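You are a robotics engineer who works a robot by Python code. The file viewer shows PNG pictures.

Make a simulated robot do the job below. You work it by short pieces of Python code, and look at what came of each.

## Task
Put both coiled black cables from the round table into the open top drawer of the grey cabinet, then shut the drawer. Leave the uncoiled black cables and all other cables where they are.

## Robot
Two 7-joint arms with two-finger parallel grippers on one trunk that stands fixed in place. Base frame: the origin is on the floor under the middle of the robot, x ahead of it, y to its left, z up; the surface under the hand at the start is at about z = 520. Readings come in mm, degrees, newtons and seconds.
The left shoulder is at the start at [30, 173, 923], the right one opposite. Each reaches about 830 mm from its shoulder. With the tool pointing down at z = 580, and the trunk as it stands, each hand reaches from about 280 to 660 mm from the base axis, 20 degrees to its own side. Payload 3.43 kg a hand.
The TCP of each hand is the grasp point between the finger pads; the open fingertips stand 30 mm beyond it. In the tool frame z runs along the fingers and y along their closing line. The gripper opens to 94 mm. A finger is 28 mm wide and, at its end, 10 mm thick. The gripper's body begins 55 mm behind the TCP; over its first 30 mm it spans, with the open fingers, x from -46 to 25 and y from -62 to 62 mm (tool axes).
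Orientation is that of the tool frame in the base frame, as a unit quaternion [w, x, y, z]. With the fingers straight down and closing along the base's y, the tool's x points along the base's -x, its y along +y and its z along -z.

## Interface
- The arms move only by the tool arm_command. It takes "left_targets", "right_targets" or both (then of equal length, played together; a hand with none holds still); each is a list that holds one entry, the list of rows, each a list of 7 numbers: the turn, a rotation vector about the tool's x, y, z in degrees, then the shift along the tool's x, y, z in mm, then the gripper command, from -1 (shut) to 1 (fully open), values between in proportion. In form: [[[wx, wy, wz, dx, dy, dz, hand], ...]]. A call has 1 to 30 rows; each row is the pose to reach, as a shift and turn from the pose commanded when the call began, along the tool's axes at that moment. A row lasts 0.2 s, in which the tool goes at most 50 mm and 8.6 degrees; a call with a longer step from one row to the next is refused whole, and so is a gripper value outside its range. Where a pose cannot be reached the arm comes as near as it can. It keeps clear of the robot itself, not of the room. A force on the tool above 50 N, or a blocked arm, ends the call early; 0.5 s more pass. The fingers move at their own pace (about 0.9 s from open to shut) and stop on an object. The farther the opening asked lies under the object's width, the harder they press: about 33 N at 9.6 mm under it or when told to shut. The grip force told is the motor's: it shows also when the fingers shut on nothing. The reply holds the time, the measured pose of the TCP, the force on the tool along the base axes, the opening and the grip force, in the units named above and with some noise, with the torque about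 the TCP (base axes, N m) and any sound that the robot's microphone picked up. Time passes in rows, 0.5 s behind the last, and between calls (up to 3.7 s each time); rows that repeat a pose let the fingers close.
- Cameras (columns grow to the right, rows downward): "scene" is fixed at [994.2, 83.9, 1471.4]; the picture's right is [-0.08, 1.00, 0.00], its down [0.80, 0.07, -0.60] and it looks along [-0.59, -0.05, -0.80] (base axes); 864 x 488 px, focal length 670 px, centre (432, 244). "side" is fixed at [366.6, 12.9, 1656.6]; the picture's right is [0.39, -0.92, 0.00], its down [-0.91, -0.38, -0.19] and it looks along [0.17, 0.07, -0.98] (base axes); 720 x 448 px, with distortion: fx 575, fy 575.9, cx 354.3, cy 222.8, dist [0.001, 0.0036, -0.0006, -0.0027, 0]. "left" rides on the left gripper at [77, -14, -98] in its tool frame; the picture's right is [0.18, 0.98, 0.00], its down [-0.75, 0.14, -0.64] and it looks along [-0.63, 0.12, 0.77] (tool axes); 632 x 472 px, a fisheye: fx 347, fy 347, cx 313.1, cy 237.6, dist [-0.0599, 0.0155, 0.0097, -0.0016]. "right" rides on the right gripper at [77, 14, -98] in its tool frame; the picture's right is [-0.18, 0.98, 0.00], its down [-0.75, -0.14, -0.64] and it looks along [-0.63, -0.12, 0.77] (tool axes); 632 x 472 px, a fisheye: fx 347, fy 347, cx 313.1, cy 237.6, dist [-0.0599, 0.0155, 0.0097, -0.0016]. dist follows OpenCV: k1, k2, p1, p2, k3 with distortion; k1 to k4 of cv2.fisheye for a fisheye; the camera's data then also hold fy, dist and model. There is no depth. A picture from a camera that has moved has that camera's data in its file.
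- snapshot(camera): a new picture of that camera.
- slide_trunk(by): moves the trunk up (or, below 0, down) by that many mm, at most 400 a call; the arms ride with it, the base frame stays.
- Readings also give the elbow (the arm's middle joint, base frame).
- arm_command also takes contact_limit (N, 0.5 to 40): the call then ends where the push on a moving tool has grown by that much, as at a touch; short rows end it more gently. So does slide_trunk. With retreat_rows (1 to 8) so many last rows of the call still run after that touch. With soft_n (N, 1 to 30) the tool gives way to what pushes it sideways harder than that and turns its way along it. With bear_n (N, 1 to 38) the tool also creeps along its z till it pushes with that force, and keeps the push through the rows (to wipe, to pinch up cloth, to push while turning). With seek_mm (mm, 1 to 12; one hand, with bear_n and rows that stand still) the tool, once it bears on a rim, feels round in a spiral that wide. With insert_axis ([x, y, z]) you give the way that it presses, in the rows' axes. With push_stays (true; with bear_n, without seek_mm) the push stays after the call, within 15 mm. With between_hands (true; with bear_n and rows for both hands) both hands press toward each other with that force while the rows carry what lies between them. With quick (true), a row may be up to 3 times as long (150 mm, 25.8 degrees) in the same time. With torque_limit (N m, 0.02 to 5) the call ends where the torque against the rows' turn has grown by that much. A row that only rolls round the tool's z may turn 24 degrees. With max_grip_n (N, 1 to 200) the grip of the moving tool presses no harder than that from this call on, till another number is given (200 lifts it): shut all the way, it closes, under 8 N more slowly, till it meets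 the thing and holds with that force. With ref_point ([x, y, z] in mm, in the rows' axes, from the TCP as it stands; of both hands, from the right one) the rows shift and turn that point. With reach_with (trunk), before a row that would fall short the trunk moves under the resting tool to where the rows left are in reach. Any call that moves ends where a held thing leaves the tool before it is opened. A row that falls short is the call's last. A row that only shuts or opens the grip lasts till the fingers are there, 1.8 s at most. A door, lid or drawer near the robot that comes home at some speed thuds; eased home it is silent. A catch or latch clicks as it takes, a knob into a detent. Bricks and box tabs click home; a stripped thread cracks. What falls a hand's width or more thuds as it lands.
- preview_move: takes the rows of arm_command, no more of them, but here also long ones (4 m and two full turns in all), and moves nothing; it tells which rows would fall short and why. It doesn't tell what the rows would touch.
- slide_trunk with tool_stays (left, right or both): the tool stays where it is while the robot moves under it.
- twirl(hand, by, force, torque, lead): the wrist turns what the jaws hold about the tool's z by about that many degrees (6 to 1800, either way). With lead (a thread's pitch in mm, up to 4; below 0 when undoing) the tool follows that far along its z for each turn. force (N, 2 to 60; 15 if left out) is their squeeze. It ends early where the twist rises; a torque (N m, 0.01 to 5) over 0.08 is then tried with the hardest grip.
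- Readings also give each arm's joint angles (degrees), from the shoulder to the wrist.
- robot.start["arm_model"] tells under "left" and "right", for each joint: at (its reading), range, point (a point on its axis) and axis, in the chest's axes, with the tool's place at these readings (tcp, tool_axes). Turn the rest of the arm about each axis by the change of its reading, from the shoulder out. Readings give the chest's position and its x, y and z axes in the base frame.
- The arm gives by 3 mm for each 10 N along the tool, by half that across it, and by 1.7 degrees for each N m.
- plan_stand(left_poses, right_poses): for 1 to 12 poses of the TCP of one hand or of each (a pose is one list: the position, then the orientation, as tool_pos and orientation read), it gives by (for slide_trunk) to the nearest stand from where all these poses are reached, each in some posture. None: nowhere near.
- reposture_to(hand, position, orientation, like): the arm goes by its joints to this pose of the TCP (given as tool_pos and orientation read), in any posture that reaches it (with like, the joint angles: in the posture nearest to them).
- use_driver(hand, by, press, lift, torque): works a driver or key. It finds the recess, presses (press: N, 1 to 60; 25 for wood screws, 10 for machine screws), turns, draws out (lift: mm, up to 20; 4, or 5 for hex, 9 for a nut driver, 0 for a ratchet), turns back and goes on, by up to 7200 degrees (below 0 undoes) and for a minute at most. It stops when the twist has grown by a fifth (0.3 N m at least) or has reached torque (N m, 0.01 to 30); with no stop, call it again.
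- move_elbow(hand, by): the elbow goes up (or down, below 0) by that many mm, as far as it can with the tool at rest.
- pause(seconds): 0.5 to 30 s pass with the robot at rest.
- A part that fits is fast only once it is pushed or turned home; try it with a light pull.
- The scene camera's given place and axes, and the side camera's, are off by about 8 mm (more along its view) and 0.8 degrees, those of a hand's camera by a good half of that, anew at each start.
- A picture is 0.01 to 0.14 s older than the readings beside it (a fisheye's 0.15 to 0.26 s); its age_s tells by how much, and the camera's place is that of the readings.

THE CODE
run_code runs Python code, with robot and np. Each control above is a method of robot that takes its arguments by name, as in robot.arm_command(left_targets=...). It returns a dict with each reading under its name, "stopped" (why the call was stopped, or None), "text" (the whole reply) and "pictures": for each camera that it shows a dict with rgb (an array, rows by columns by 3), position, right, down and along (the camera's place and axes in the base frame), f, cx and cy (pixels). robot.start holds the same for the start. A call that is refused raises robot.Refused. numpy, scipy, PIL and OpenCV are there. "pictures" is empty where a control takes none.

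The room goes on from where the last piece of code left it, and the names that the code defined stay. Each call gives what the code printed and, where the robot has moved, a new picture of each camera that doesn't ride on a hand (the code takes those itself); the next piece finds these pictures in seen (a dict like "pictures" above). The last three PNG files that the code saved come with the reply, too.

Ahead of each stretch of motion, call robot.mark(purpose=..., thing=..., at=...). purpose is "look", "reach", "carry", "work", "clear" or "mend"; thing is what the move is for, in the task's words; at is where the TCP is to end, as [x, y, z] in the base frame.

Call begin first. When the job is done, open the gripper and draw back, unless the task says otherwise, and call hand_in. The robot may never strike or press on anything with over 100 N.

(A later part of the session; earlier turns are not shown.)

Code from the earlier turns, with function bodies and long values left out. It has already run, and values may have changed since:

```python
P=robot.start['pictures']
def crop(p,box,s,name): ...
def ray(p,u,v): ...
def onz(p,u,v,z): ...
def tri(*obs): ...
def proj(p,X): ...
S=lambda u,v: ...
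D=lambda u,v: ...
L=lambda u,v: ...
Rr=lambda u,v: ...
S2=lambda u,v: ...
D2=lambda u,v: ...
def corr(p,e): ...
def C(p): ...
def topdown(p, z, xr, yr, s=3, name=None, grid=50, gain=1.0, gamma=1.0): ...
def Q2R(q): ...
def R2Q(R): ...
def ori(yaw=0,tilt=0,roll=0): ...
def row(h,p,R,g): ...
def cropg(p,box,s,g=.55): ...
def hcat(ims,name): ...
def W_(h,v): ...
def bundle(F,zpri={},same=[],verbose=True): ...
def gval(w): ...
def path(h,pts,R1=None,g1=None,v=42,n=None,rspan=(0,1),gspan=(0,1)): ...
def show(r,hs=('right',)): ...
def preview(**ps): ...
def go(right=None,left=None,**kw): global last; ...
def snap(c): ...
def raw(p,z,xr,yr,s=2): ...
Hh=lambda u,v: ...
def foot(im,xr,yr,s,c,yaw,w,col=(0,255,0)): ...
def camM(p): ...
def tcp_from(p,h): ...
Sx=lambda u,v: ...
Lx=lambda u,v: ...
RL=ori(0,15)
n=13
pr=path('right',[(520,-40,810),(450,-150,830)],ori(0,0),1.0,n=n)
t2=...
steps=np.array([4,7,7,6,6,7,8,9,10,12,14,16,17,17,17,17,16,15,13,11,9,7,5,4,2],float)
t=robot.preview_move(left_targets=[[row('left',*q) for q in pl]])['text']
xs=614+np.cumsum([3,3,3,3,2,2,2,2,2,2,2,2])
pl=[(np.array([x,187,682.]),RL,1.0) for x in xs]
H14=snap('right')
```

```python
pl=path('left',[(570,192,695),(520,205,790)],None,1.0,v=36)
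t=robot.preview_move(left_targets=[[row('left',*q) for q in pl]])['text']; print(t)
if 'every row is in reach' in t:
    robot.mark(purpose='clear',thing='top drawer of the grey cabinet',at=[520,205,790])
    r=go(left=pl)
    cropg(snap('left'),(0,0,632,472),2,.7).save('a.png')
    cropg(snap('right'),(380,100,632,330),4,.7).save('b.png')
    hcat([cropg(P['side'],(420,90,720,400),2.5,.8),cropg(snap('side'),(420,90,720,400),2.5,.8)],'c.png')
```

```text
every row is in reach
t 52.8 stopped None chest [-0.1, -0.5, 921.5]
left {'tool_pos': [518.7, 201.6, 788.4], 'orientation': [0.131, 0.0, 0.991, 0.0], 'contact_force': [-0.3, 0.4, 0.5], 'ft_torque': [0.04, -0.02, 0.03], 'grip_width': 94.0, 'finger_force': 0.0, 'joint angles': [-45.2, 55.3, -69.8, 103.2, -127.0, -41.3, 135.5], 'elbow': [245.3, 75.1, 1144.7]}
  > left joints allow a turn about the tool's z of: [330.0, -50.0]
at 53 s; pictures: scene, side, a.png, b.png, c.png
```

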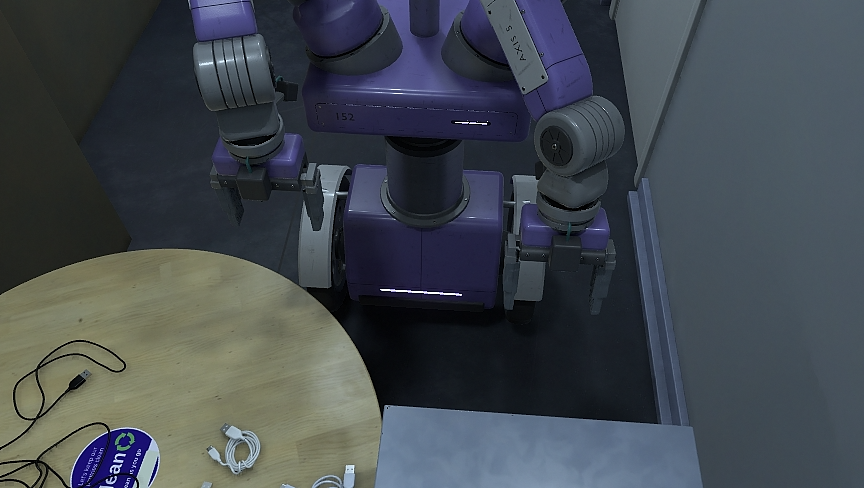

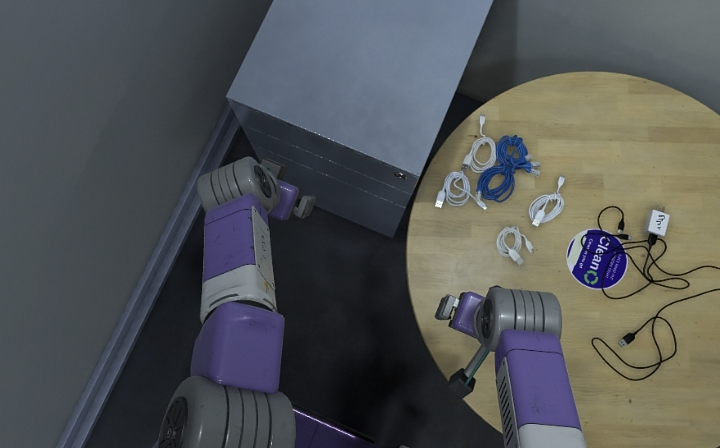

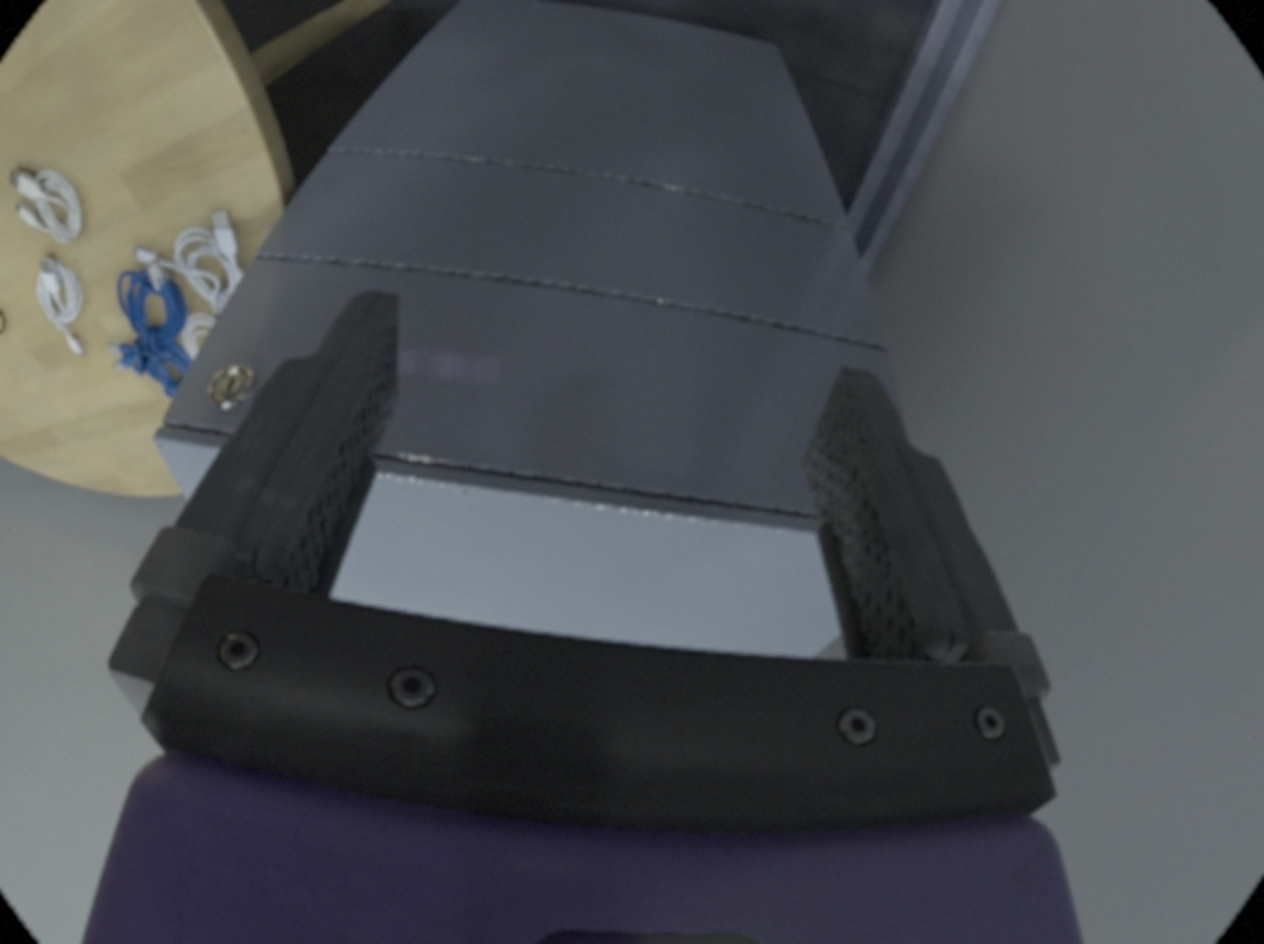

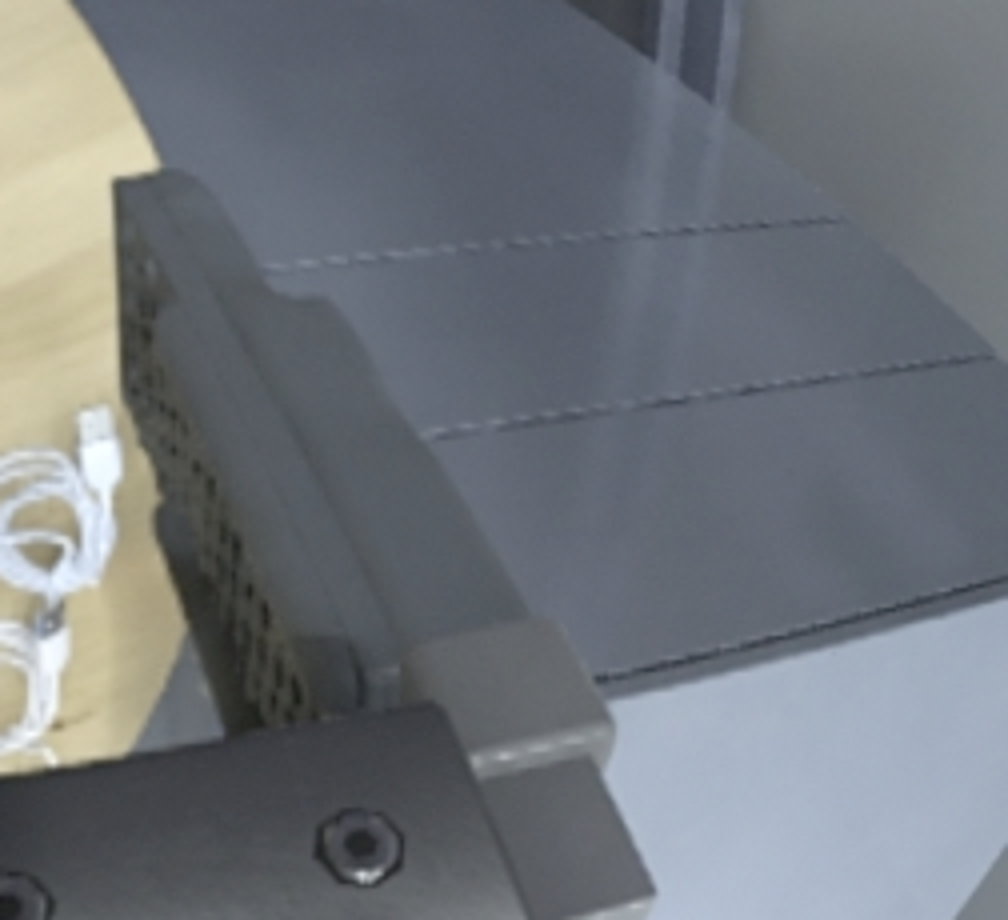

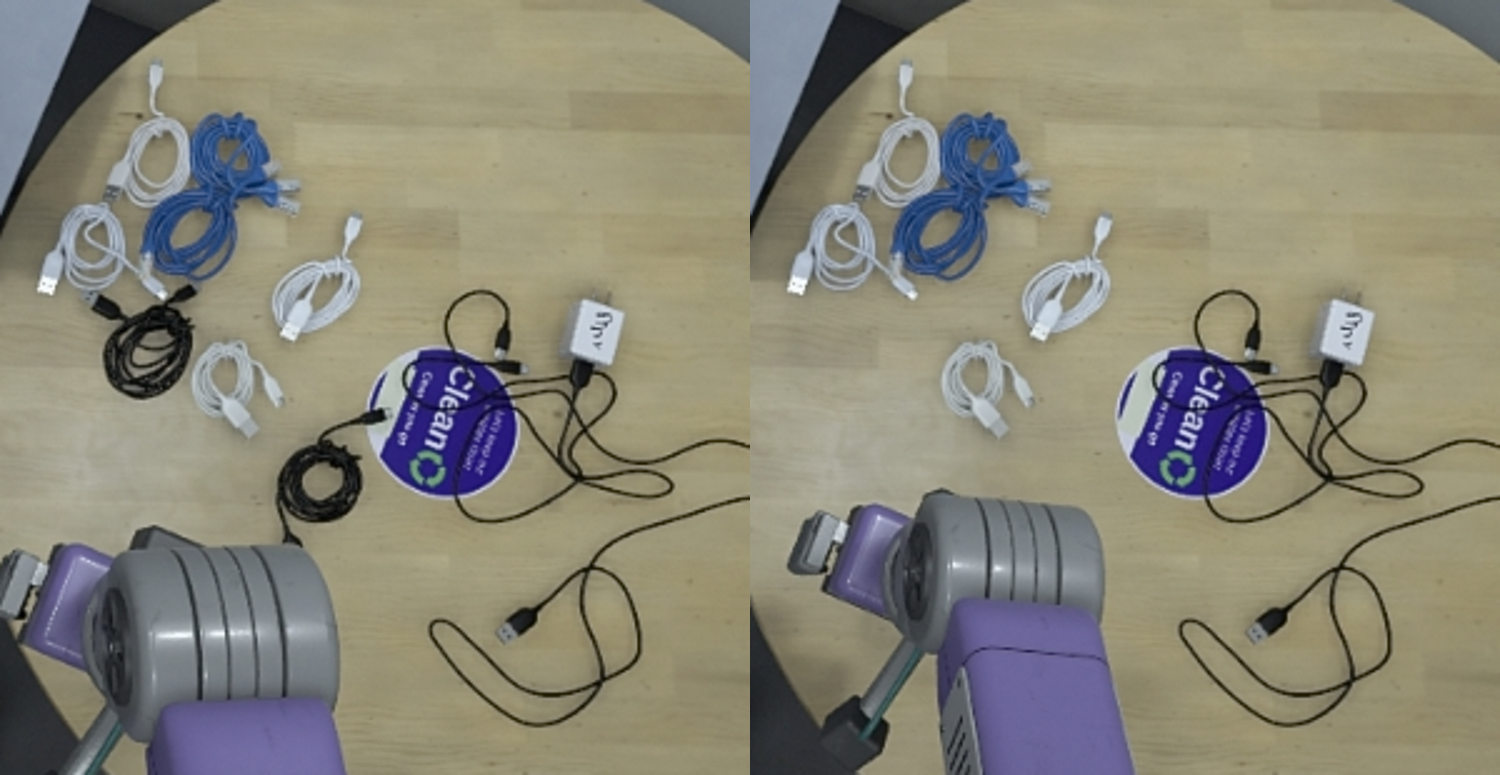

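Request:
hand_in()

```text
Handed in.
```

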